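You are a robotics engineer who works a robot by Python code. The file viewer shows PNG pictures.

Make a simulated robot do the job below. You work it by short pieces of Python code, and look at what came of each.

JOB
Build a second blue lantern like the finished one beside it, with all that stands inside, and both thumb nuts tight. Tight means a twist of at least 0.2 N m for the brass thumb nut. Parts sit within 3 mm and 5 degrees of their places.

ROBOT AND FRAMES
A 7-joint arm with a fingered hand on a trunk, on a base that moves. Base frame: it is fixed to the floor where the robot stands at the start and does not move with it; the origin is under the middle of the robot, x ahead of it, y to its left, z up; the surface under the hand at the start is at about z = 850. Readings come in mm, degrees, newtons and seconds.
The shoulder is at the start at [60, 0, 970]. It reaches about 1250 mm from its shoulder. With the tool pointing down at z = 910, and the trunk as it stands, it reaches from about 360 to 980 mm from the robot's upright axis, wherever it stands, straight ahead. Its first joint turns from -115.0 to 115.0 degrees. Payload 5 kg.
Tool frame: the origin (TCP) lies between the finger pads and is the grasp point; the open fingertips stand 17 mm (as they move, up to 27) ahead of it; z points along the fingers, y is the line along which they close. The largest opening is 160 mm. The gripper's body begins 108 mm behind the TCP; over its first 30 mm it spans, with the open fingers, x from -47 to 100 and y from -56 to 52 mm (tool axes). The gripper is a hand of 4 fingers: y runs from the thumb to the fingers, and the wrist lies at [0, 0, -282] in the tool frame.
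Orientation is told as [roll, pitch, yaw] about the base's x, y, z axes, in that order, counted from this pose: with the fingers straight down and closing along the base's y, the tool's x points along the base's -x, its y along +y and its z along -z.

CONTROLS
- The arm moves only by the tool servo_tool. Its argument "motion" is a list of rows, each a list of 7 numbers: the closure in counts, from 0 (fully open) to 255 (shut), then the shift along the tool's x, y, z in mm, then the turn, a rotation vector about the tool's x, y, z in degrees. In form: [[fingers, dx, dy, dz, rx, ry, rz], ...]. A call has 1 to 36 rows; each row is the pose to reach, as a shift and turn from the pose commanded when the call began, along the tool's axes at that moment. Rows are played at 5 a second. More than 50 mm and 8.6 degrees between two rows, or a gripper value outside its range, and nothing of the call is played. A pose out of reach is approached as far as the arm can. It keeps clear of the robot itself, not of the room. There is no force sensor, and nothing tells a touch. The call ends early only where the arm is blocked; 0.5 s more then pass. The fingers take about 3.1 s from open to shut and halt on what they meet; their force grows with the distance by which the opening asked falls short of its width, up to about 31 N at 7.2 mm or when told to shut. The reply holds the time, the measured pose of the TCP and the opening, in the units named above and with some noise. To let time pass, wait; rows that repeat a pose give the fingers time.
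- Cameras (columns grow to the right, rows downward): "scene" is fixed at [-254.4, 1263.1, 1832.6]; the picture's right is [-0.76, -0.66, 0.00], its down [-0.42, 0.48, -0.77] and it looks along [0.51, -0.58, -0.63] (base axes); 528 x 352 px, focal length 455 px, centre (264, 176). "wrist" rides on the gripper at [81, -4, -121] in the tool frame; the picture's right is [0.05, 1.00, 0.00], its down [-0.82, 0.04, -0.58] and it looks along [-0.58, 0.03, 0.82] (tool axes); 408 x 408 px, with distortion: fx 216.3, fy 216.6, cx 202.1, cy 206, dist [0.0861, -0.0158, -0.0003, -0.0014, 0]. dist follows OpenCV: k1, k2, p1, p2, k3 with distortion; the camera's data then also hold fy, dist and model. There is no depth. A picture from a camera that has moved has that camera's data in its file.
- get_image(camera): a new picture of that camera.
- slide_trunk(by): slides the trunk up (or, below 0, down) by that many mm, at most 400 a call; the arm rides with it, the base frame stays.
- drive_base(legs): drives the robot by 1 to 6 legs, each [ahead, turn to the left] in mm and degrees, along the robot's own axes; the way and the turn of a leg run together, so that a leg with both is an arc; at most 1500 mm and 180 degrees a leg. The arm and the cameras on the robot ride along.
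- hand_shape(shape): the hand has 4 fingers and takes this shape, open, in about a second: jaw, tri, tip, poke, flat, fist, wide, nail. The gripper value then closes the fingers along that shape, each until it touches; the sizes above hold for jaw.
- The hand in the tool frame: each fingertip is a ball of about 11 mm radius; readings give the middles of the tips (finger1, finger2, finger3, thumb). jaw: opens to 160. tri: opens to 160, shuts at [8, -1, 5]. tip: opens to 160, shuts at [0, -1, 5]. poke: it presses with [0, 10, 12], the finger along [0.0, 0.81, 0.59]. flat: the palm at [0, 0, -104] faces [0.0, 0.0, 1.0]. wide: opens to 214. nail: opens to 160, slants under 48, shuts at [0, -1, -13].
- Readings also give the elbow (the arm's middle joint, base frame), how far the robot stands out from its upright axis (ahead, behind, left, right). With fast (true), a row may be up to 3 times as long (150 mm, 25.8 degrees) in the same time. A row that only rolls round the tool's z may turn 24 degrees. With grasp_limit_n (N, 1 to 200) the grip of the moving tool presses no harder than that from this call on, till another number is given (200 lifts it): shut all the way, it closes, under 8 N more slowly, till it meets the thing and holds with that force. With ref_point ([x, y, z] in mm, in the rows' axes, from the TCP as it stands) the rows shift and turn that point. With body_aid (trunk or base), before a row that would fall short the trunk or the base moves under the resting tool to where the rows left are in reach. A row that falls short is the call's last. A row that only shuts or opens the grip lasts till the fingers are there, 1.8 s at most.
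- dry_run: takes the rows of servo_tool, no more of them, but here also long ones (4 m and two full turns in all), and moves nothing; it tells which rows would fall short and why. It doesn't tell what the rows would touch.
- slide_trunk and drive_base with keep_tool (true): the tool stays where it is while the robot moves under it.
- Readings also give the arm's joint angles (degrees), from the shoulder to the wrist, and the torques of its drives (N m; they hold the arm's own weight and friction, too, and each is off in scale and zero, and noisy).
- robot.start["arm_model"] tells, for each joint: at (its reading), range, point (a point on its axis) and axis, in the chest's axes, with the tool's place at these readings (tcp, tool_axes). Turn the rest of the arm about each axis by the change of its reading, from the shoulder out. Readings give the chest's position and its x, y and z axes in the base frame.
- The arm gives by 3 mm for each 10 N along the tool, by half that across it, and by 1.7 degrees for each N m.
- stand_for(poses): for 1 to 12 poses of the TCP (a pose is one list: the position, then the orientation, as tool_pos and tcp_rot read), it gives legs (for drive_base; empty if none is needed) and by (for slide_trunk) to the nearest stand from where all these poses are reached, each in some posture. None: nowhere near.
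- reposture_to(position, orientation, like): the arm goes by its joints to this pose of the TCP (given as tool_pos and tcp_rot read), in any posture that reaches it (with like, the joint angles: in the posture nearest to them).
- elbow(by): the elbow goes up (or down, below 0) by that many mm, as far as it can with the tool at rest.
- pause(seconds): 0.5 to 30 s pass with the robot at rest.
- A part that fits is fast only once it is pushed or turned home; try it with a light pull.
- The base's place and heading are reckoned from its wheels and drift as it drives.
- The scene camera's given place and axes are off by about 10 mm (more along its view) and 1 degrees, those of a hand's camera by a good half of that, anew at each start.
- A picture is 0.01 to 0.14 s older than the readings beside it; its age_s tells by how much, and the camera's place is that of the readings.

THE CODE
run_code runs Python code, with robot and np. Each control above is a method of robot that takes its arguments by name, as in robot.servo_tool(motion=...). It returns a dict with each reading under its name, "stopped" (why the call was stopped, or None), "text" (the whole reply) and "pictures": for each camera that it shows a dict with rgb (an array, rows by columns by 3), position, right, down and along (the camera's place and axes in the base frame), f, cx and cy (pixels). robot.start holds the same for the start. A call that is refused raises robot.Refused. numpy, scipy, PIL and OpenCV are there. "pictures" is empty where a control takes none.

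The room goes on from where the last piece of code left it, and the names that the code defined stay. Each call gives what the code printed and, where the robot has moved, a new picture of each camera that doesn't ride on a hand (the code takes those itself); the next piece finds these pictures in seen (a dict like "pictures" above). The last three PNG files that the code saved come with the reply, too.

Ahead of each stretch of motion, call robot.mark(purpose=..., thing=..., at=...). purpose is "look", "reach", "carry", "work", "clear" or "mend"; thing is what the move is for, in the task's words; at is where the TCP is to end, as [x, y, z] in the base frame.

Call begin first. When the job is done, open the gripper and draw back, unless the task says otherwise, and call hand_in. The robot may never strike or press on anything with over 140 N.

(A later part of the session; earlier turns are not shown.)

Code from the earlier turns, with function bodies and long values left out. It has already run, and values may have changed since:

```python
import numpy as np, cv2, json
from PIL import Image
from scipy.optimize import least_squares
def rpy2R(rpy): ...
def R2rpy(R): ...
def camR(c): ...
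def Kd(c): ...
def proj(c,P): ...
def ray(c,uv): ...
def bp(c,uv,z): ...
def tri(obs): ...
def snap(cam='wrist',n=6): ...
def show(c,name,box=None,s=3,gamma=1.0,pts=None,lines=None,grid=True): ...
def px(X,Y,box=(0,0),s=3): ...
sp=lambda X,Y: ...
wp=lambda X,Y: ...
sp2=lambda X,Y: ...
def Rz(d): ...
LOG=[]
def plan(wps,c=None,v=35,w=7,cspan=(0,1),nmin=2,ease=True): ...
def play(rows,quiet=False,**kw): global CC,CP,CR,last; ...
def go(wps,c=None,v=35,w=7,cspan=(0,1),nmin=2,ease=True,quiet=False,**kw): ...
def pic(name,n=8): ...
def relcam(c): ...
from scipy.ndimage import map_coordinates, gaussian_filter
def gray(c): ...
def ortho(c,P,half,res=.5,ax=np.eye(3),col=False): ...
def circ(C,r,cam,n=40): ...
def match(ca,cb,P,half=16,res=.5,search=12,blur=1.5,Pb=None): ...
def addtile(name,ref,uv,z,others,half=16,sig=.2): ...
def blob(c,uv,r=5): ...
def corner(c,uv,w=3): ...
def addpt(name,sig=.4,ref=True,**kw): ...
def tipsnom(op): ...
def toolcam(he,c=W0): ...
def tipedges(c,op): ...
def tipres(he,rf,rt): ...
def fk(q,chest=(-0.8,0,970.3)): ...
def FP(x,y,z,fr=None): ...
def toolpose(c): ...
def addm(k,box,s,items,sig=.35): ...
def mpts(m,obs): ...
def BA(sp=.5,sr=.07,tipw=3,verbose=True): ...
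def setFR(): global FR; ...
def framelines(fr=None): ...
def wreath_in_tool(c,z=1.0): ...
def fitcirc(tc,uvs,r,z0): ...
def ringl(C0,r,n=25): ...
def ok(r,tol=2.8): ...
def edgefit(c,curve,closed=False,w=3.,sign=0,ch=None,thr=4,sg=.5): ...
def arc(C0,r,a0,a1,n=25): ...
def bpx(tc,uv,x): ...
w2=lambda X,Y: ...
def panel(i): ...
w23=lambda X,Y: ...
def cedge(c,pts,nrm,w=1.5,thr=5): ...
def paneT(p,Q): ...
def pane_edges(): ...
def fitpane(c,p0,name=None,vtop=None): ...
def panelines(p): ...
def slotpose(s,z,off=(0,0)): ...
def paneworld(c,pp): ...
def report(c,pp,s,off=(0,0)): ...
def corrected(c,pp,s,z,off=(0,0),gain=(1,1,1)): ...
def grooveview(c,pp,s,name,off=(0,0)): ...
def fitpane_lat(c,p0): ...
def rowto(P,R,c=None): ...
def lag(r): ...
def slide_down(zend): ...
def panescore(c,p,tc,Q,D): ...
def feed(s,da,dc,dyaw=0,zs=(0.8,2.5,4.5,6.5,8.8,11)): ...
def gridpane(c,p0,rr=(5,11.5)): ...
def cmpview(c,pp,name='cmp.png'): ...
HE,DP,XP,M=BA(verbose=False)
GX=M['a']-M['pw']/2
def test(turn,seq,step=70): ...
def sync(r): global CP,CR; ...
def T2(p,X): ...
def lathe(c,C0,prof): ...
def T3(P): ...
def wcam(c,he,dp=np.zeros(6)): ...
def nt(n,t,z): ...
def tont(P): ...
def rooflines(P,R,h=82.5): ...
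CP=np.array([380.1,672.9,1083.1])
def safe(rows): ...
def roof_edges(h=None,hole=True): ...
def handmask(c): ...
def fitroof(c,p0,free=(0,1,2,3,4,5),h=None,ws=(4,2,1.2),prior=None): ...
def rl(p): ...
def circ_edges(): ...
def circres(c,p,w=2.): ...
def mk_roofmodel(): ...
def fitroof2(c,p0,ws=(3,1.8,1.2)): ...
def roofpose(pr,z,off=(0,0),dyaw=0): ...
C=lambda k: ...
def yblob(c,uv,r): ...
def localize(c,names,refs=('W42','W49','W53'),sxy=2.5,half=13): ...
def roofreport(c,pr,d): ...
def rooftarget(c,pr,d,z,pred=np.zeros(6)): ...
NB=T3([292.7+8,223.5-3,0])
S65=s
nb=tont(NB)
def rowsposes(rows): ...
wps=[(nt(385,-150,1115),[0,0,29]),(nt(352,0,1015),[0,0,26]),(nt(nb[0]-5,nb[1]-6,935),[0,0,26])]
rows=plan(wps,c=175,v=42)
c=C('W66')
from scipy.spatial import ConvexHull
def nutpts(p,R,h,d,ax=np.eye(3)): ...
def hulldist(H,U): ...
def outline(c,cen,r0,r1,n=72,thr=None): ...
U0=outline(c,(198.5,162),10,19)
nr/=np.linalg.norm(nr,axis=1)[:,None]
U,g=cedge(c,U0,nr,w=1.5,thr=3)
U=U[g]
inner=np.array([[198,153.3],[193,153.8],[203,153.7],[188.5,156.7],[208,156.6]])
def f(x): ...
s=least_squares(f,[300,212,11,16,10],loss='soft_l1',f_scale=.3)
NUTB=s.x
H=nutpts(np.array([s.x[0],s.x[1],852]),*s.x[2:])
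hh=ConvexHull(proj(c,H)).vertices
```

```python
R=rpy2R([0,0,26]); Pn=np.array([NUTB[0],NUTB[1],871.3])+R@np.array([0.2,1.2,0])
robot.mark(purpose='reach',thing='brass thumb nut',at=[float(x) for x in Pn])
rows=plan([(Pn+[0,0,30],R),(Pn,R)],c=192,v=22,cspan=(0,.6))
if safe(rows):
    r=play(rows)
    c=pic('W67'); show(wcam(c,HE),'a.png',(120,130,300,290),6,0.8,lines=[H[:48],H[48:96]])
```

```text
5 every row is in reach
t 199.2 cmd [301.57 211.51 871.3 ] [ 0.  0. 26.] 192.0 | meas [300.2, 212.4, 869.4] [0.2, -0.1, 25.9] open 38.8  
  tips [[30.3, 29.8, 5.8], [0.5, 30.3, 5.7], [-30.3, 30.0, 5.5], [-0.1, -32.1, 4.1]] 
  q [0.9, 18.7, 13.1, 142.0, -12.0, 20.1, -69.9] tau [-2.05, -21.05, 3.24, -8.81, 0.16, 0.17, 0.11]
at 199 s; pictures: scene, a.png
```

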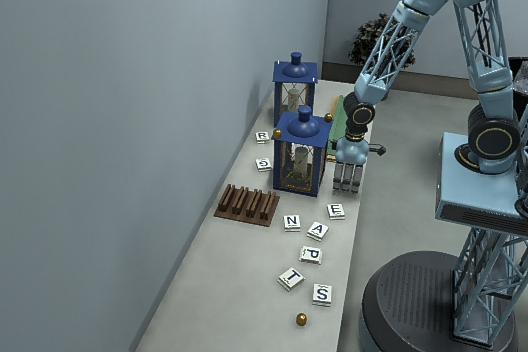

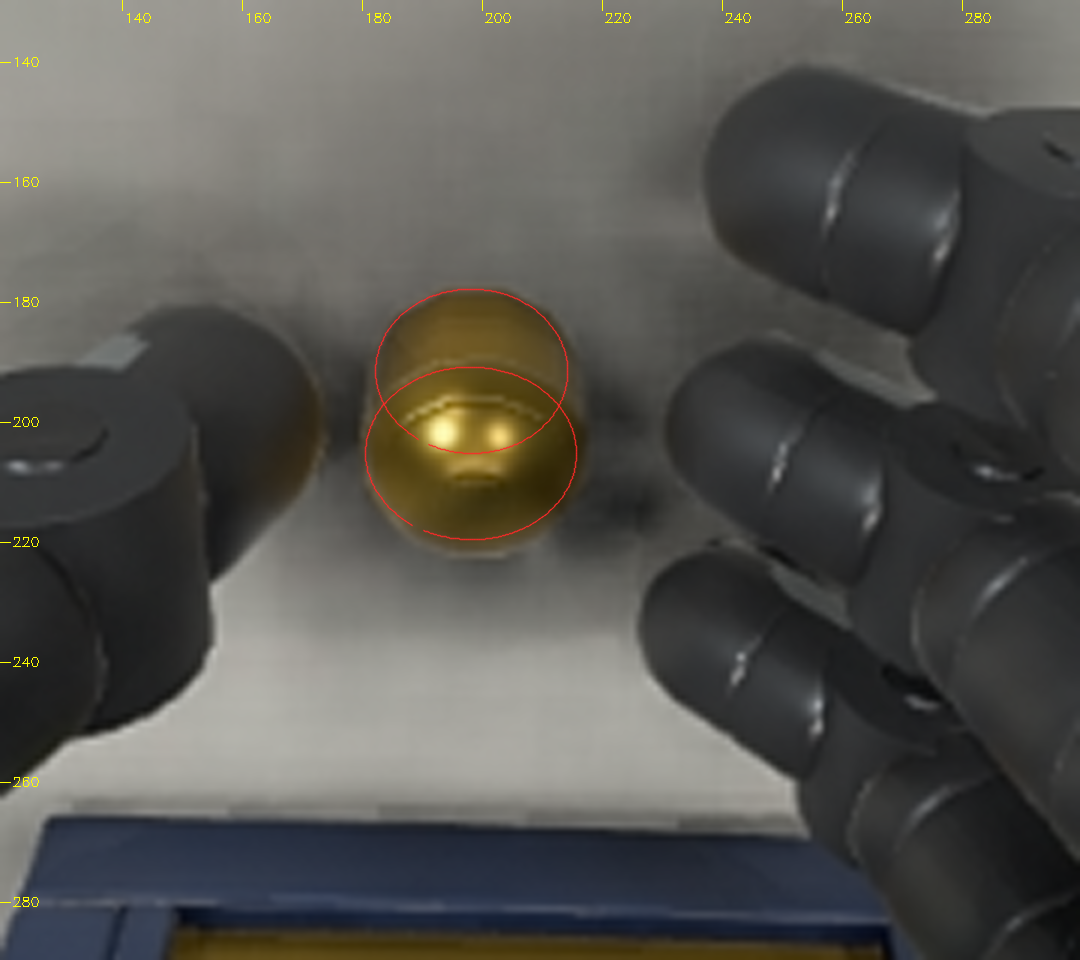

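```python
def nutfit(cams,x0,fixshape=None,iters=4,sigz=None):
    """x: px,py,pz,R,h,d ; silhouette edges only"""
    x=np.array(x0,float)
    for it in range(iters):
        obs=[]
        for c in cams:
            Q=proj(c,nutpts(x[:3],*x[3:6])); hv=ConvexHull(Q).vertices; q=Q[np.r_[hv,hv[0]]]
            L=np.r_[0,np.cumsum(np.linalg.norm(np.diff(q,axis=0),axis=1))]; t=np.arange(0,L[-1],1.)
            p=np.c_[np.interp(t,L,q[:,0]),np.interp(t,L,q[:,1])]; tg=np.roll(p,-2,0)-np.roll(p,2,0); tg/=np.linalg.norm(tg,axis=1)[:,None]
            U,g=cedge(c,p,np.c_[tg[:,1],-tg[:,0]],w=1.6,thr=3); obs.append(U[g])
        def f(y):
            r=[hulldist(proj(c,nutpts(y[:3],*y[3:6])),U)/.3 for c,U in zip(cams,obs)]
            pr=(y[3:6]-x0[3:6])/(fixshape if fixshape is not None else np.array([1,.3,1]))
            return np.r_[np.concatenate(r),pr,(y[2]-x0[2])/(sigz or 5)]
        s=least_squares(f,x,loss='soft_l1'); x=s.x
    return x,obs,np.median(np.abs(s.fun))*.3
cs=[C('W66'),C('W67')]
x,obs,e=nutfit(cs,[302.3,210.5,852,11.8,17,11.5]); print(x,e)
for c in cs: print(c['TP'],R2rpy(c['TR']),c['TR'].T@(x[:3]-c['TP']))
x1,obs,e=nutfit(cs[1:],x,fixshape=np.array([.01,.01,.01]),sigz=.2); print(x1,e,cs[1]['TR'].T@(x1[:3]-cs[1]['TP']))
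H=nutpts(x[:3],*x[3:]); c=cs[1]; hh=ConvexHull(proj(c,H)).vertices
show(c,'a.png',(165,165,235,235),14,0.8,lines=[H[np.r_[hh,hh[0]]],H[48:96]],pts=bp(c,obs[0],860))
```

```text
[303.34 211.34 851.44  12.62  13.47  11.46] 0.24851748336440593
[299.52 211.63 934.7 ] [-0.15  0.09 25.88] [-3.43 -1.71 83.26]
[300.32 211.79 870.08] [ 0.07 -0.05 25.87] [-2.5  -1.74 18.64]
[303.27 211.37 851.51  12.62  13.47  11.46] 0.3016739665297479 [-2.45 -1.68 18.57]
at 199 s; pictures: a.png
```

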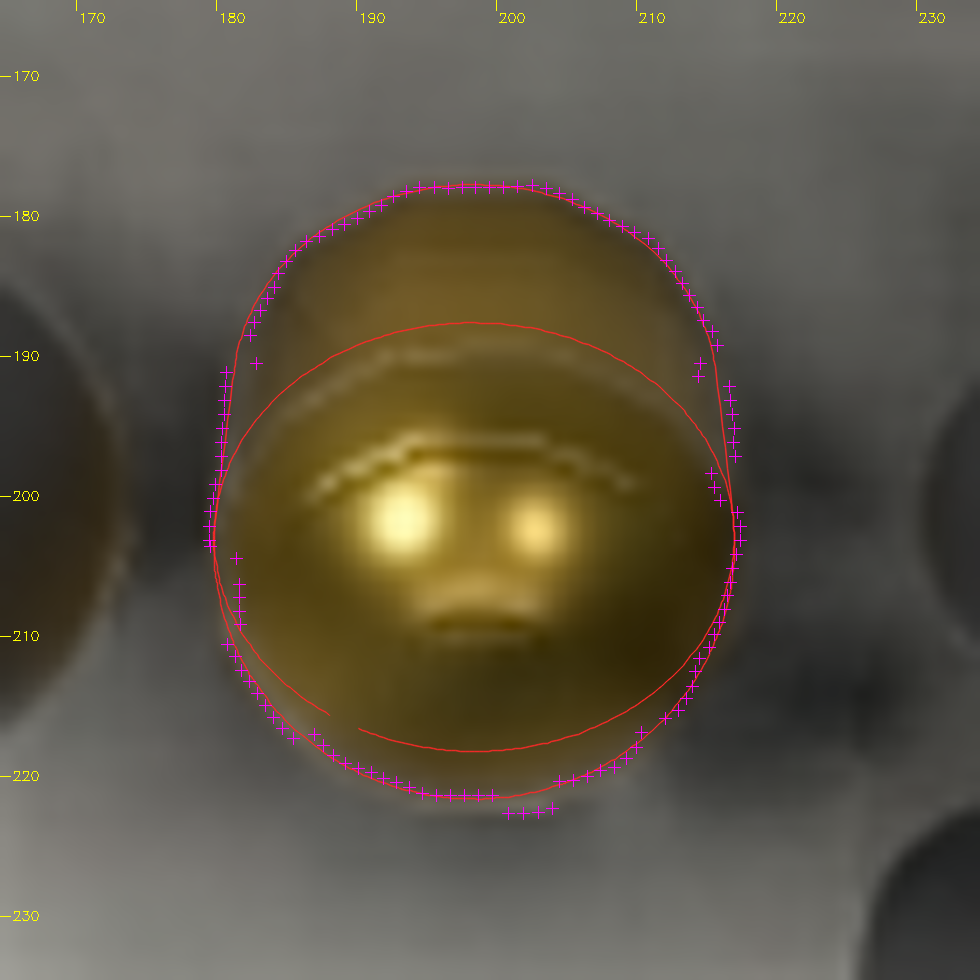

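```python
rows=[[198,-2.2,-0.4,0.6,0,0,0],[255,-2.2,-0.4,0.6,0,0,0]]
r=play(rows,grasp_limit_n=20)
c=pic('W68'); show(wcam(c,HE),'a.png',(140,140,280,270),8,0.8)
c=C('W68'); x1,obs,e=nutfit([c],x,fixshape=np.array([.01,.01,.01]),sigz=.2); print(x1,e,c['TR'].T@(x1[:3]-c['TP']),c['TP'])
```

```text
t 200.8 cmd [303.72 212.12 870.7 ] [ 0.  0. 26.] 255 | meas [304.5, 212.2, 868.9] [0.2, -0.1, 25.9] open 19.1  
  tips [[30.0, 16.8, 5.4], [0.2, 24.4, 5.7], [-30.0, 14.9, 5.3], [0.3, -23.8, 4.6]] 
  q [0.9, 18.9, 13.0, 141.6, -12.1, 20.2, -69.9] tau [-2.39, -20.44, 2.74, -8.1, 0.0, 0.22, 0.16]
[302.18 212.5  853.56  12.62  13.47  11.47] 0.2813956736559362 [ 1.41  1.22 15.93] [303.95 211.97 869.49]
at 201 s; pictures: scene, a.png
```

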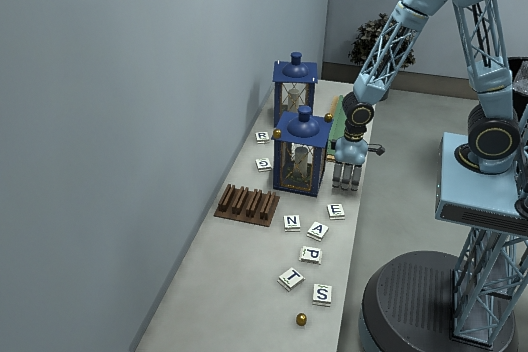

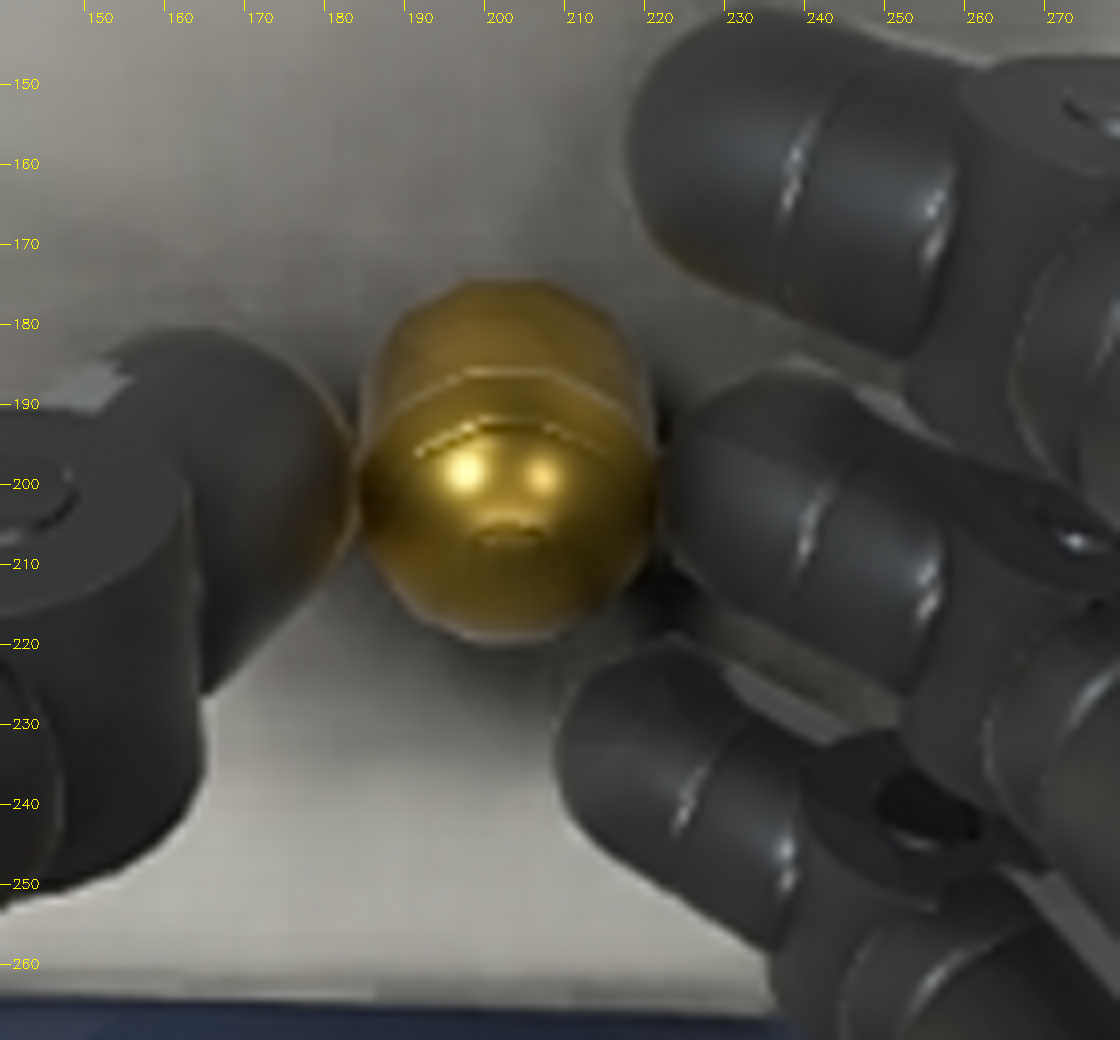

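```python
x1,obs,e=nutfit([c],np.r_[x[:2],c['TP'][2]-18.0,x[3:]],fixshape=np.array([.5,.01,.01]),sigz=.01); print(x1,e,c['TR'].T@(x1[:3]-c['TP']),c['TP'])
SN=np.r_[FP(-GX,GX,0)[:2],1072.3]; SF=np.r_[FP(GX,-GX,0)[:2],1072.3]; print(SN,tont(SN),SF,tont(SF))
p0=tont(CP); sn=tont(SN)
robot.mark(purpose='carry',thing='brass thumb nut',at=[float(SN[0]),float(SN[1]),1078])
wps=[(nt(p0[0]-1,p0[1]-1,900),[0,0,26]),(nt(356,5,1000),[0,0,26]),(nt(385,-130,1105),[0,0,32]),(nt(480,-235,1135),[0,0,50]),(nt(sn[0],sn[1],1120),[0,0,58])]
rows=plan(wps,v=38)
for P,R in rowsposes(rows): print(tont(P),R2rpy(R))
safe(rows)
```

```text
[303.39 213.18 851.49  12.92  13.47  11.47] 0.31717613629072616 [ 0.03  1.29 18.  ] [303.95 211.97 869.49]
[ 605.96    8.89 1072.3 ] [ 549.96 -255.16 1072.3 ] [ 792.98  -15.53 1072.3 ] [ 707.8  -358.42 1072.3 ]
[365.81  59.09 879.83] [ 0.  0. 26.]
[364.66  57.47 906.98] [ 0.  0. 26.]
[361.34  45.81 940.94] [ 0.  0. 26.]
[357.75  26.8  971.52] [ 0.  0. 26.]
[ 356.      4.82 1000.23] [ 0.  0. 26.]
[ 357.78  -19.35 1027.09] [ 0.    0.   26.36]
[ 362.07  -45.9  1051.33] [ 0.    0.   27.26]
[ 368.29  -74.12 1073.13] [ 0.    0.   28.56]
[ 376.41 -103.84 1092.13] [ 0.    0.   30.24]
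[ 386.98 -135.06 1107.02] [ 0.    0.   32.41]
[ 403.97 -165.05 1117.9 ] [ 0.    0.   35.99]
[ 426.03 -192.44 1126.42] [ 0.   0.  40.5]
[ 452.01 -216.85 1132.56] [ 0.    0.   45.42]
[ 482.42 -236.14 1134.97] [ 0.    0.   50.35]
[ 515.99 -248.46 1129.88] [ 0.   -0.   54.49]
[ 541.49 -254.02 1122.72] [ 0.   -0.   57.16]
[ 549.96 -255.16 1120.  ] [ 0. -0. 58.]
17 every row is in reach
at 201 s; pictures: scene
```

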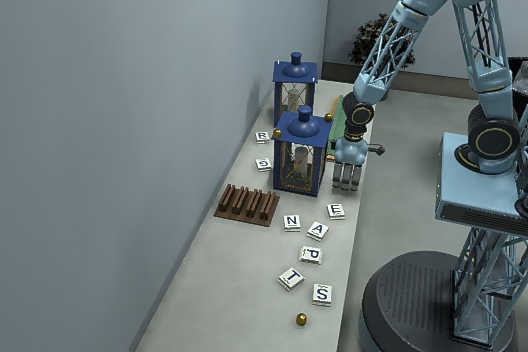

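```python
wps=[(nt(p0[0]-1,p0[1]-1,900),[0,0,26]),(nt(356,5,1000),[0,0,26]),(nt(385,-130,1100),[0,0,32]),(nt(480,-235,1124),[0,0,50]),(nt(sn[0],sn[1],1119),[0,0,58])]
rows=plan(wps,v=36)
if safe(rows):
    r=play(rows,grasp_limit_n=25)
    c=pic('W69'); show(wcam(c,HE),'a.png',None,2.5,0.8,pts=[SN,SN-[0,0,12]]); show(wcam(c,HE),'b.png',(150,130,260,240),9,0.8,pts=[SN,SN-[0,0,12]])
```

```text
17 every row is in reach
t 204.7 cmd [ 605.96    8.89 1119.  ] [ 0. -0. 58.] 255.0 | meas [606.8, 7.0, 1117.3] [-0.1, 0.1, 58.0] open 0.0  
  tips [[30.3, -1.0, 4.2], [-0.2, 13.0, 7.4], [-30.2, -1.4, 3.3], [0.3, -4.8, 1.7]] 
  q [24.7, 18.7, 4.0, 98.2, -1.4, 63.2, -145.1] tau [-2.88, -29.53, 2.12, -15.7, 0.31, 0.19, 0.09]
at 207 s; pictures: scene, a.png, b.png
```

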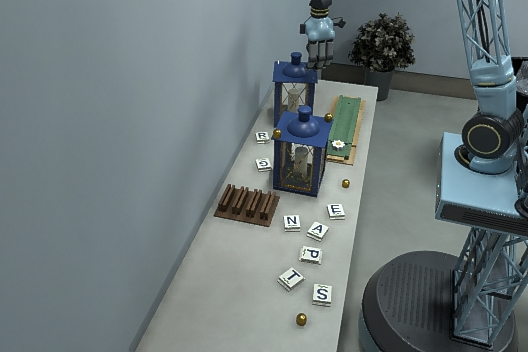

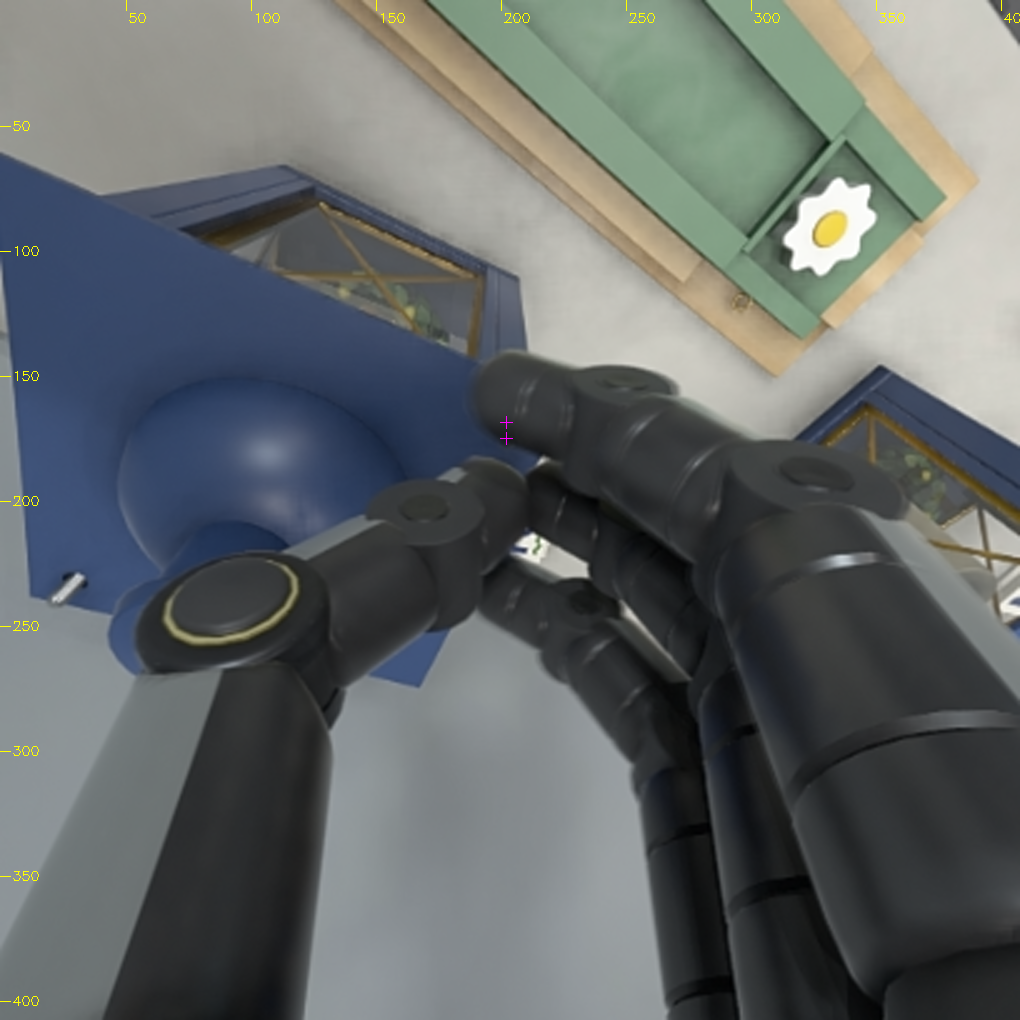

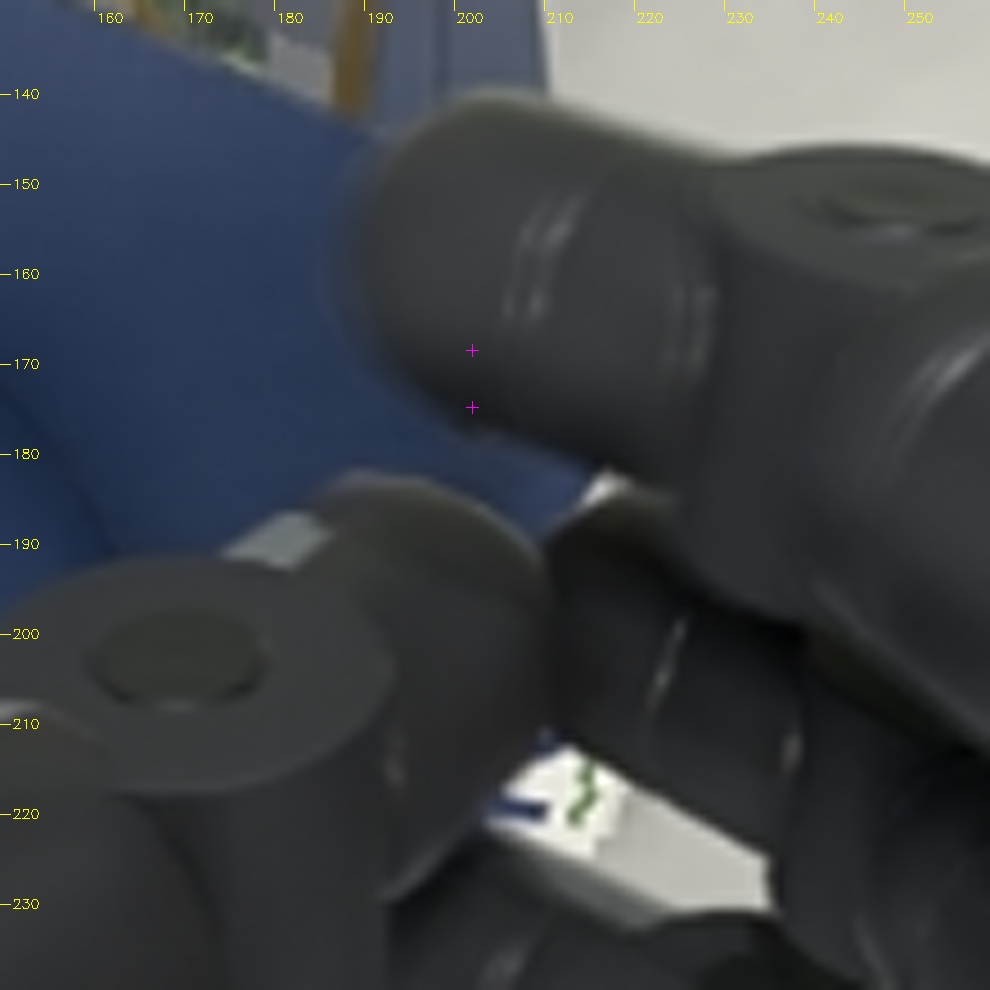

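```python
S69=snap('scene',16)
show(S65,'a.png',(330,168,362,198),16,0.8); show(S69,'b.png',(330,168,362,198),16,0.8)
A=np.hstack([np.array(Image.open('a.png')),np.array(Image.open('b.png'))]); Image.fromarray(A).save('a.png')
print(yblob(S65,(346,183),7),yblob(S69,(346,183),7))
show(C('W68'),'b.png',(170,165,240,230),15,0.6)
for L in LOG[-4:]: print(L[3]['text'][:600]); print()
```

```text
[345.62 183.17] [345.49 183.11]
time: 197.8
tool_pos: [300.2, 212.3, 934.0]
tcp_rot: [-0.2, 0.0, 25.8]
opening: 52.1
shape: jaw
fingertips: [[30.4, 35.5, 6.1], [-0.6, 35.9, 7.1], [-29.9, 36.0, 6.3], [0.2, -39.3, 4.1]]
joint angles: [4.2, 10.3, 16.6, 140.5, -6.0, 29.9, -75.3]
joint torques: [-2.1, -17.93, 2.59, -10.68, 0.15, 0.21, 0.23]
elbow: [92.5, 41.6, 1594.5]
joints allow a turn about the tool's z of: [320.0, -160.0]
trunk travel left (down, up): [-465.0, 525.0]
robot x, y, heading: [-82.1, -29.8, 23.1]
stands out: [511.0, 310.0, 350.0, 350.0]
chest position: [-80.1, -33.5, 1109.4]
chest axes: [[0.9196, 0.3929, -0.0002],

time: 199.2
tool_pos: [300.2, 212.4, 869.4]
tcp_rot: [0.2, -0.1, 25.9]
opening: 38.8
shape: jaw
fingertips: [[30.3, 29.8, 5.8], [0.5, 30.3, 5.7], [-30.3, 30.0, 5.5], [-0.1, -32.1, 4.1]]
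joint angles: [0.9, 18.7, 13.1, 142.0, -12.0, 20.1, -69.9]
joint torques: [-2.05, -21.05, 3.24, -8.81, 0.16, 0.17, 0.11]
elbow: [155.1, 73.3, 1569.4]
joints allow a turn about the tool's z of: [320.0, -160.0]
trunk travel left (down, up): [-465.0, 525.0]
robot x, y, heading: [-82.0, -29.8, 23.1]
stands out: [511.0, 310.0, 350.0, 350.0]
chest position: [-80.1, -33.4, 1109.4]
chest axes: [[0.9196, 0.393, -0.0002]

time: 200.8
tool_pos: [304.5, 212.2, 868.9]
tcp_rot: [0.2, -0.1, 25.9]
opening: 19.1
shape: jaw
fingertips: [[30.0, 16.8, 5.4], [0.2, 24.4, 5.7], [-30.0, 14.9, 5.3], [0.3, -23.8, 4.6]]
joint angles: [0.9, 18.9, 13.0, 141.6, -12.1, 20.2, -69.9]
joint torques: [-2.39, -20.44, 2.74, -8.1, 0.0, 0.22, 0.16]
elbow: [159.2, 77.9, 1567.5]
joints allow a turn about the tool's z of: [320.0, -160.0]
trunk travel left (down, up): [-465.0, 525.0]
robot x, y, heading: [-82.0, -29.8, 23.1]
stands out: [514.0, 310.0, 350.0, 350.0]
chest position: [-80.2, -33.5, 1109.4]
chest axes: [[0.9196, 0.393, -0.0001], [

time: 204.7
tool_pos: [606.8, 7.0, 1117.3]
tcp_rot: [-0.1, 0.1, 58.0]
opening: 0.0
shape: jaw
fingertips: [[30.3, -1.0, 4.2], [-0.2, 13.0, 7.4], [-30.2, -1.4, 3.3], [0.3, -4.8, 1.7]]
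joint angles: [24.7, 18.7, 4.0, 98.2, -1.4, 63.2, -145.1]
joint torques: [-2.88, -29.53, 2.12, -15.7, 0.31, 0.19, 0.09]
elbow: [173.9, -12.5, 1569.0]
joints allow a turn about the tool's z of: [360.0, -30.0]
trunk travel left (down, up): [-465.0, 525.0]
robot x, y, heading: [-82.0, -29.8, 23.1]
stands out: [708.0, 310.0, 350.0, 350.0]
chest position: [-80.0, -33.8, 1109.4]
chest axes: [[0.9196, 0.3929, -0.0001], [
at 212 s; pictures: a.png, b.png
```

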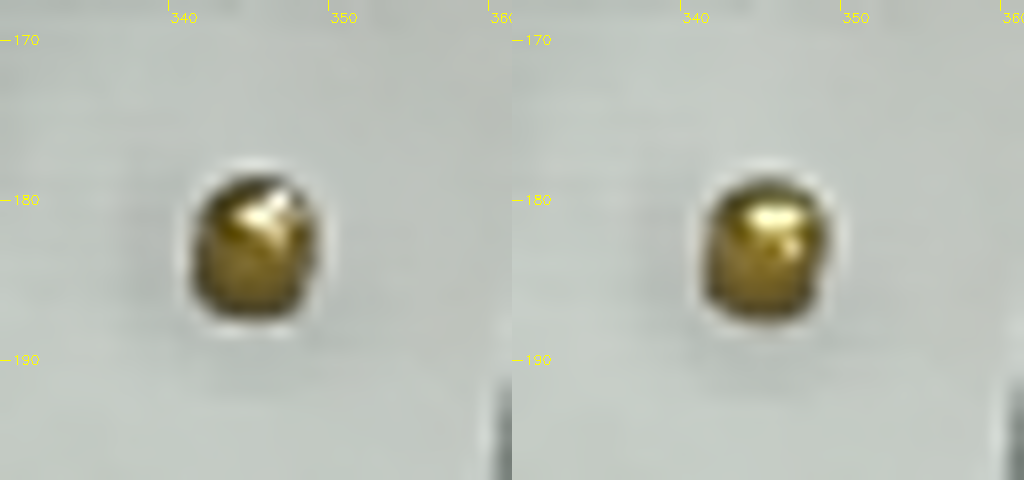

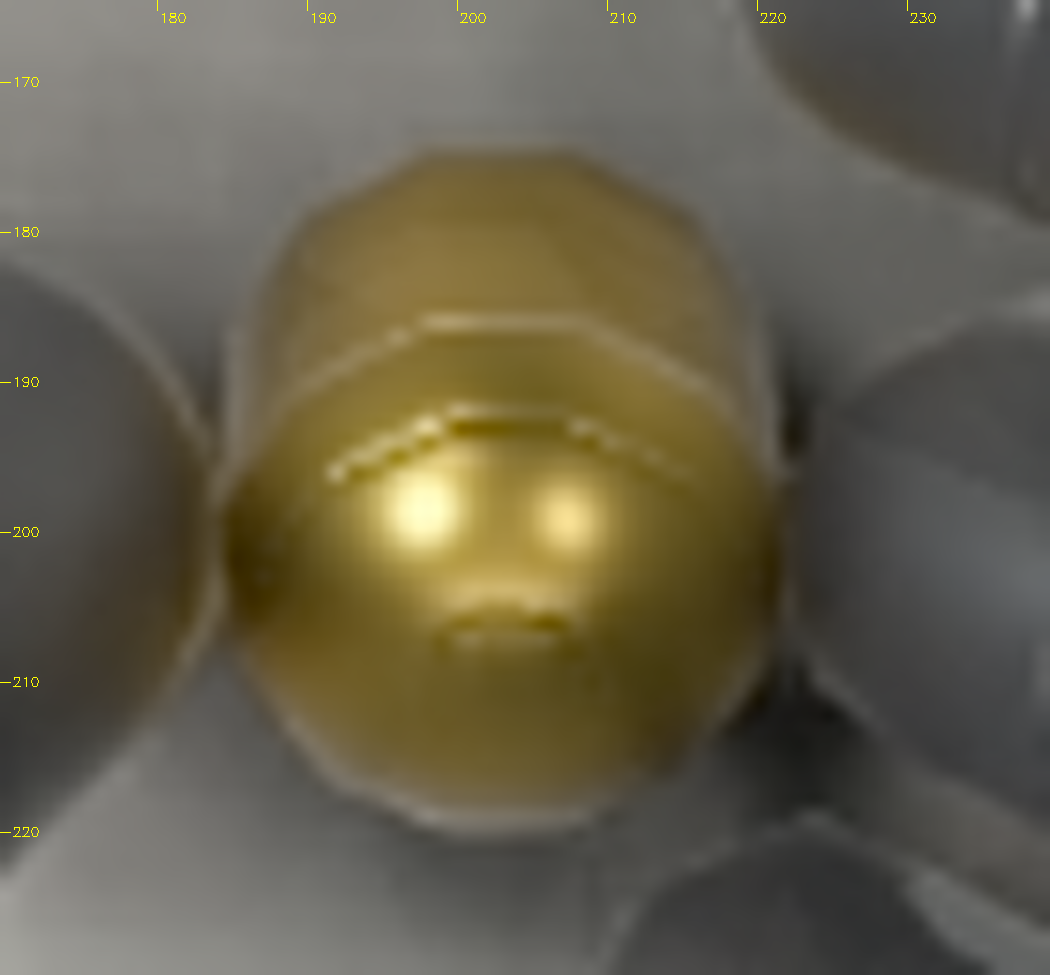

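```python
R=rpy2R([0,0,26]); Pn=np.array([303.3,212.3,871.4])+R@np.array([-0.9,0.6,0]); pn=tont(Pn)
robot.mark(purpose='mend',thing='brass thumb nut',at=[float(x) for x in Pn])
wps=[(nt(480,-232,1120),[0,0,49]),(nt(385,-135,1095),[0,0,31]),(nt(354,5,1000),[0,0,26]),(nt(pn[0]-1,pn[1]-2,915),R),(Pn,R)]
rows=plan(wps,c=190,v=36,cspan=(0,.35))
for P,Rr in rowsposes(rows)[4:]: print(tont(P),R2rpy(Rr))
if safe(rows):
    r=play(rows,grasp_limit_n=20)
    c=pic('W70'); c=C('W70')
    x1,obs,e=nutfit([c],np.r_[303.3,212.3,851.5,x[3:]],fixshape=np.array([.01,.01,.01]),sigz=.01); print(x1,e,c['TR'].T@(x1[:3]-c['TP']),c['TP'])
    H=nutpts(x1[:3],*x1[3:]); hh=ConvexHull(proj(c,H)).vertices
    show(c,'a.png',(140,140,280,270),8,0.8,lines=[H[np.r_[hh,hh[0]]]])
```

```text
[ 428.65 -187.6  1112.34] [ 0.    0.   38.83]
[ 405.06 -162.04 1104.49] [ 0.    0.   34.12]
[ 384.67 -134.47 1094.8 ] [ 0.    0.   30.97]
[ 370.46 -104.69 1081.49] [ 0.    0.   29.26]
[ 361.83  -74.62 1064.42] [ 0.    0.   27.92]
[ 356.82  -45.37 1044.67] [ 0.    0.   26.91]
[ 354.41  -17.61 1022.42] [ 0.    0.   26.23]
[354.09   7.52 997.16] [ 0.  0. 26.]
[357.68  30.73 970.34] [ 0.  0. 26.]
[362.93  50.25 941.02] [ 0.  0. 26.]
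[365.96  58.78 906.88] [ 0.  0. 26.]
[366.6   60.07 880.24] [ 0.  0. 26.]
[366.65  60.16 871.4 ] [ 0.  0. 26.]
17 every row is in reach
t 216.1 cmd [303.85 213.23 871.4 ] [ 0.  0. 26.] 190.0 | meas [302.8, 212.0, 868.6] [0.1, 0.0, 25.7] open 41.5  
  tips [[29.5, 30.9, 5.6], [-0.3, 30.9, 6.2], [-29.2, 30.7, 6.3], [-0.8, -33.7, 4.4]] 
  q [1.8, 19.2, 14.1, 141.6, -13.5, 20.2, -68.3] tau [-2.14, -19.1, 3.14, -6.93, 0.04, 0.22, 0.3]
[303.05 211.47 851.5   12.64  13.47  11.46] 0.2961678705729298 [-0.01 -0.31 17.06] [302.9  211.74 868.56]
at 216 s; pictures: scene, a.png
```

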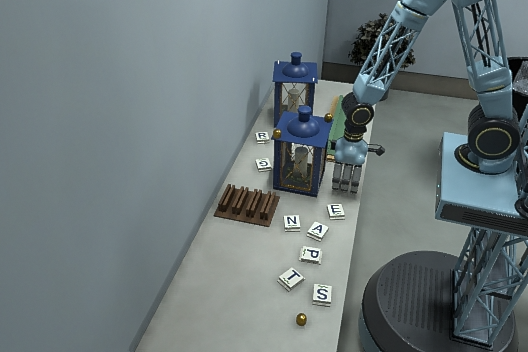

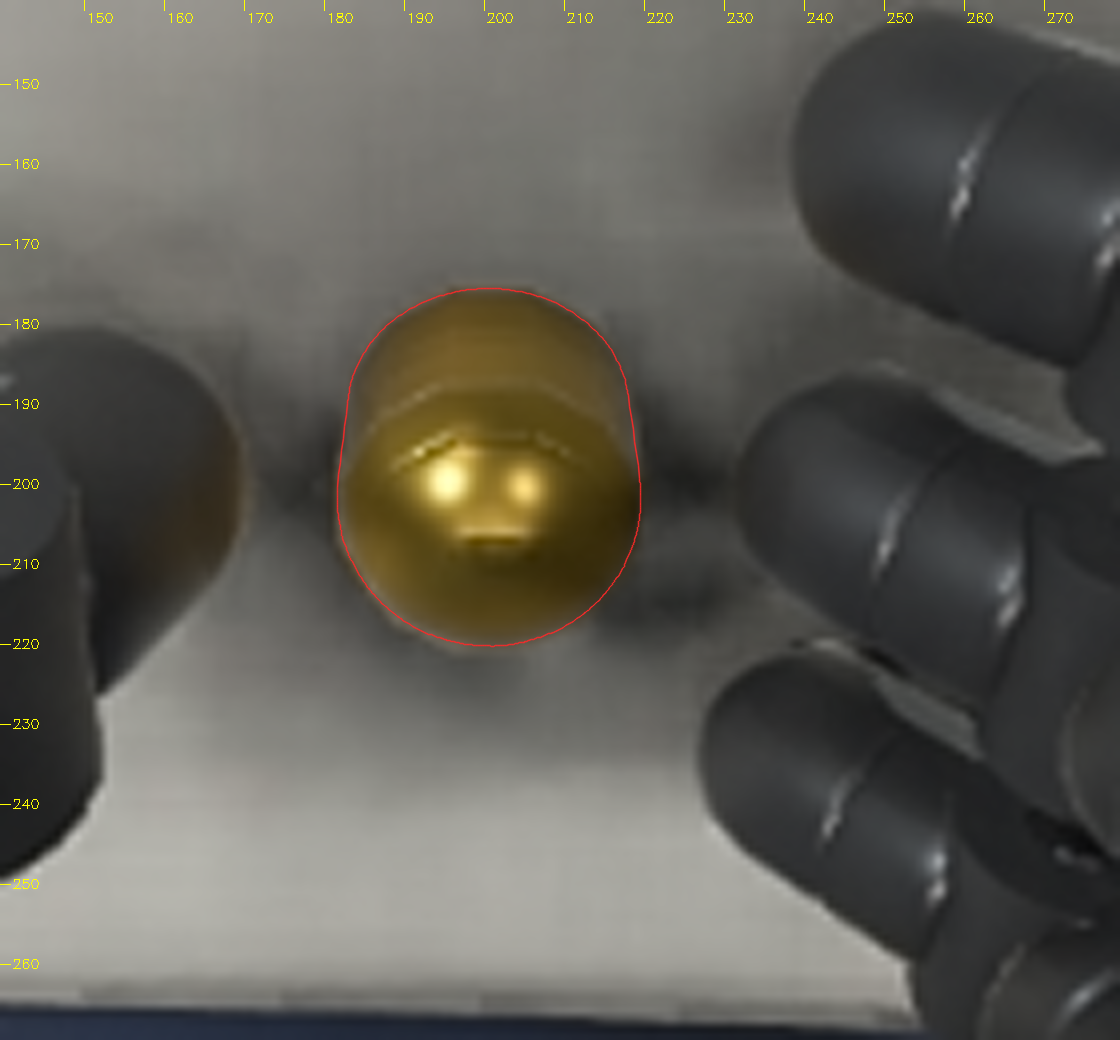

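```python
r=play([[255,0,0,0,0,0,0]])
c=pic('W71',4)
robot.mark(purpose='carry',thing='brass thumb nut',at=[float(SN[0]),float(SN[1]),1078])
r=play([[255,0,0,-2,0,0,0],[255,0,0,-6,0,0,0],[255,0,0,-13,0,0,0],[255,0,0,-20,0,0,0]])
c=pic('W72')
show(C('W71'),'a.png',(150,140,260,250),6,0.8); show(C('W72'),'b.png',(150,140,260,250),6,0.8)
A=np.hstack([np.array(Image.open('a.png')),np.array(Image.open('b.png'))]); Image.fromarray(A).save('a.png'); import os; os.remove('b.png')
```

```text
t 216.9 cmd [303.85 213.23 871.4 ] [ 0.  0. 26.] 255 | meas [303.1, 211.6, 868.6] [-0.3, -0.1, 25.6] open 29.1  
  tips [[30.9, 24.6, 6.0], [-0.5, 23.6, 6.2], [-30.1, 24.4, 5.6], [0.6, -26.4, 4.1]] 
  q [1.6, 19.2, 13.9, 141.6, -13.7, 20.2, -68.1] tau [-3.22, -20.03, 2.99, -7.32, 0.05, 0.02, 0.28]
t 218.2 cmd [303.85 213.23 891.4 ] [ 0.  0. 26.] 255 | meas [304.7, 214.1, 889.5] [-0.2, -0.1, 25.6] open 15.3  
  tips [[30.3, 7.8, 6.1], [0.2, 22.7, 6.6], [-30.6, 8.6, 6.2], [-0.3, -26.1, 4.3]] 
  q [3.5, 16.5, 15.9, 141.2, -11.5, 23.3, -70.2] tau [-1.96, -19.92, 2.58, -8.93, 0.08, 0.36, 0.19]
at 219 s; pictures: scene, a.png
```

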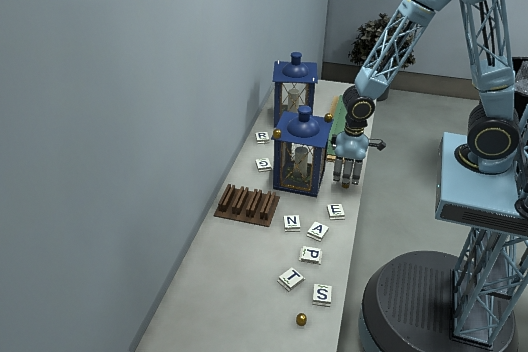

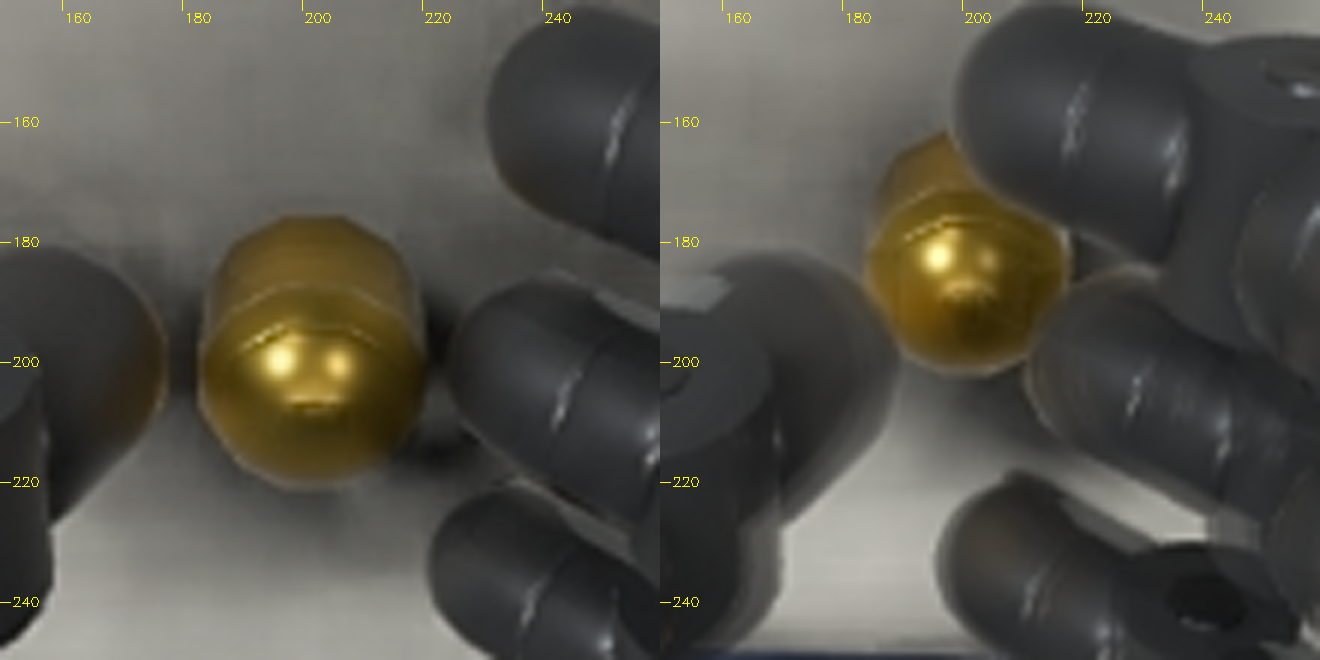

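```python
ims=[]
for i in range(3):
    rr=robot.get_image(camera='wrist'); print({k:v for k,v in rr.items() if k not in('pictures',)}, rr['pictures']['wrist'].get('age_s'))
c=pic('W73'); c=C('W73')
H=nutpts(x1[:3],*x1[3:]); hh=ConvexHull(proj(c,H)).vertices
show(c,'a.png',(140,130,270,250),8,0.8,lines=[H[np.r_[hh,hh[0]]]])
```

```text
{'stopped': None, 'text': 'taken', 'taken': ''} 0.128
{'stopped': None, 'text': 'taken', 'taken': ''} 0.128
{'stopped': None, 'text': 'taken', 'taken': ''} 0.128
at 219 s; pictures: a.png
```

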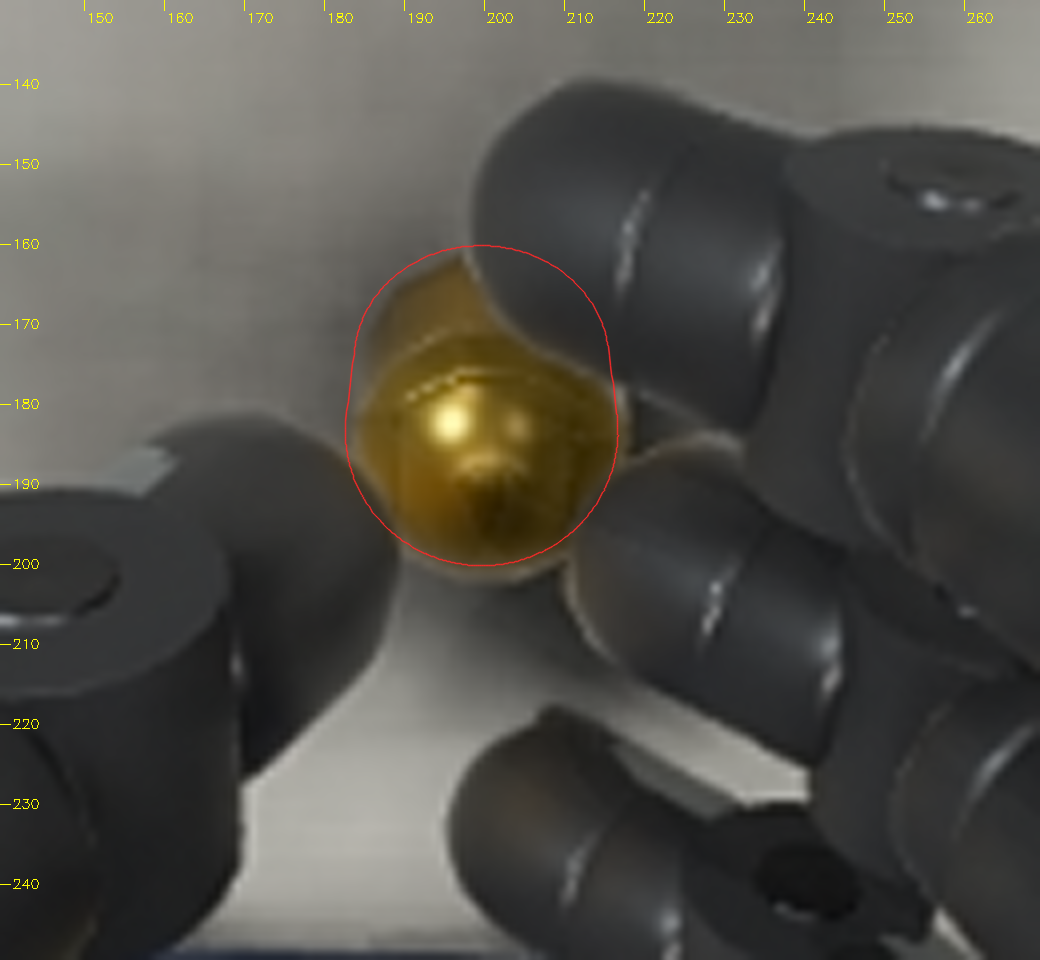

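```python
robot.mark(purpose='mend',thing='brass thumb nut',at=[303,212,870])
r=play([[196,0,0,0,0,0,0],[196,0,0,3,0,0,0],[196,0,0,11,0,0,0],[196,0,0,17,0,0,0],[196,0,0,19.5,0,0,0]])
c=pic('W74'); c=C('W74')
x1,obs,e=nutfit([c],np.r_[303.3,212.3,851.5,x[3:]],fixshape=np.array([.01,.01,.01]),sigz=.01); off=c['TR'].T@(x1[:3]-c['TP']); print(x1,e,off,c['TP'])
if abs(off[0])<1.3 and abs(off[1])<3:
    r=play([[228,0,0,0,0,0,0]]*7)
    c=pic('W75')
show(C('W74'),'a.png',(150,140,260,250),6,0.8); A=np.array(Image.open('a.png'))
show(wcam(c,HE) if 'TP' not in c else c,'a.png',(150,140,260,250),6,0.8)
Image.fromarray(np.hstack([A,np.array(Image.open('a.png'))])).save('a.png')
```

```text
t 220.9 cmd [303.85 213.23 871.9 ] [ 0.  0. 26.] 196 | meas [302.9, 214.2, 870.7] [-0.2, 0.0, 25.6] open 36.8  
  tips [[29.9, 28.8, 5.5], [-0.5, 29.4, 7.2], [-30.5, 29.2, 5.8], [-0.8, -30.6, 3.4]] 
  q [1.9, 18.9, 14.4, 141.6, -13.4, 20.6, -68.2] tau [-2.94, -20.92, 2.73, -8.61, 0.04, 0.15, 0.2]
[303.28 211.26 851.5   12.6   13.46  11.46] 0.24769033794405004 [ 0.64 -2.15 19.93] [302.92 213.56 871.42]
t 223.7 cmd [303.85 213.23 871.9 ] [ 0.  0. 26.] 228 | meas [302.9, 214.1, 871.0] [-0.1, -0.1, 25.8] open 19.4  
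  tips [[30.4, 16.9, 5.3], [0.0, 21.7, 7.3], [-30.1, 17.0, 5.3], [-0.6, -23.8, 4.2]] 
  q [1.9, 18.9, 14.4, 141.6, -13.4, 20.5, -68.3] tau [-2.54, -20.58, 2.72, -8.53, 0.1, 0.06, 0.21]
at 224 s; pictures: scene, a.png
```

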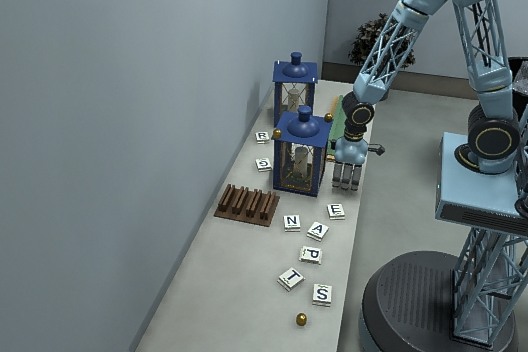

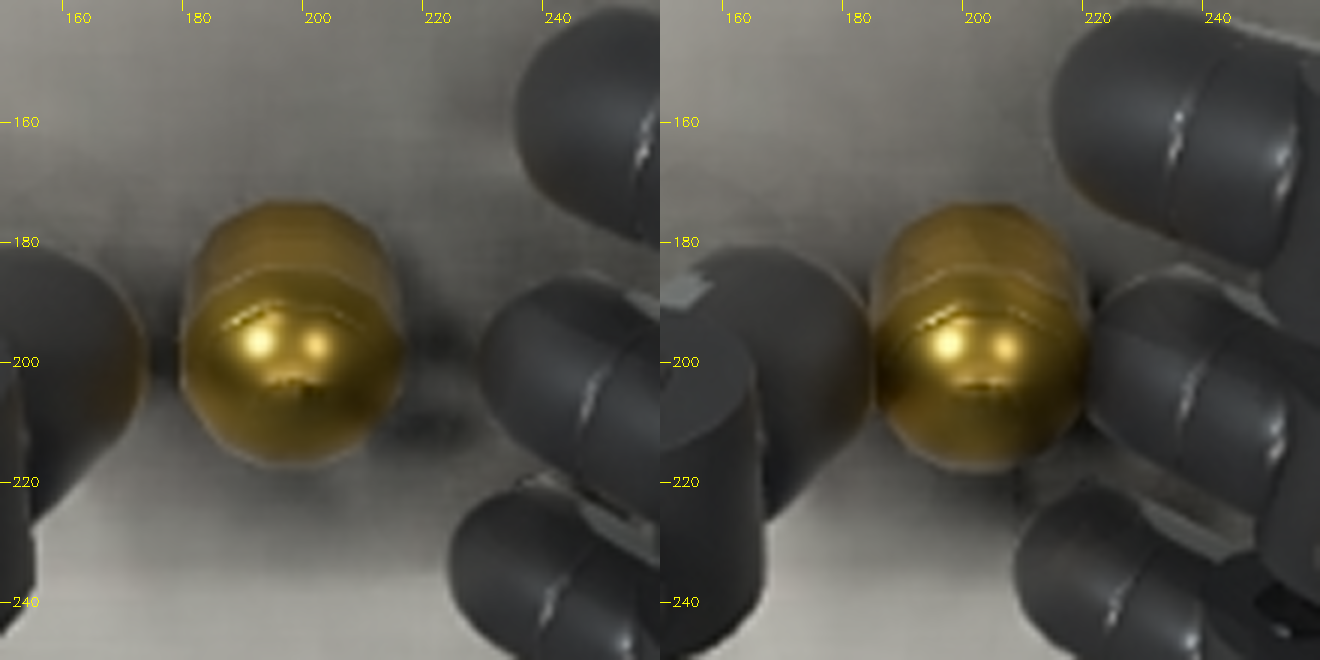

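```python
robot.mark(purpose='carry',thing='brass thumb nut',at=[float(SN[0]),float(SN[1]),1078])
r=play([[228,0,0,-2,0,0,0],[228,0,0,-7,0,0,0],[228,0,0,-15,0,0,0],[228,0,0,-23,0,0,0],[228,0,0,-28,0,0,0]])
c=pic('W76')
show(C('W75'),'a.png',(170,160,235,225),10,0.7); A=np.array(Image.open('a.png'))
show(C('W76'),'a.png',(170,160,235,225),10,0.7)
Image.fromarray(np.hstack([A,np.array(Image.open('a.png'))])).save('a.png')
```

```text
t 225.2 cmd [303.85 213.23 899.9 ] [ 0.  0. 26.] 228 | meas [303.3, 212.2, 897.7] [-0.2, -0.1, 25.8] open 18.6  
  tips [[30.6, 14.4, 5.0], [0.0, 21.7, 7.3], [-30.3, 15.2, 5.0], [-0.1, -21.6, 3.7]] 
  q [4.2, 15.4, 16.7, 141.0, -10.7, 24.5, -71.0] tau [-2.75, -18.96, 2.92, -10.04, 0.15, 0.23, 0.27]
at 225 s; pictures: scene, a.png
```

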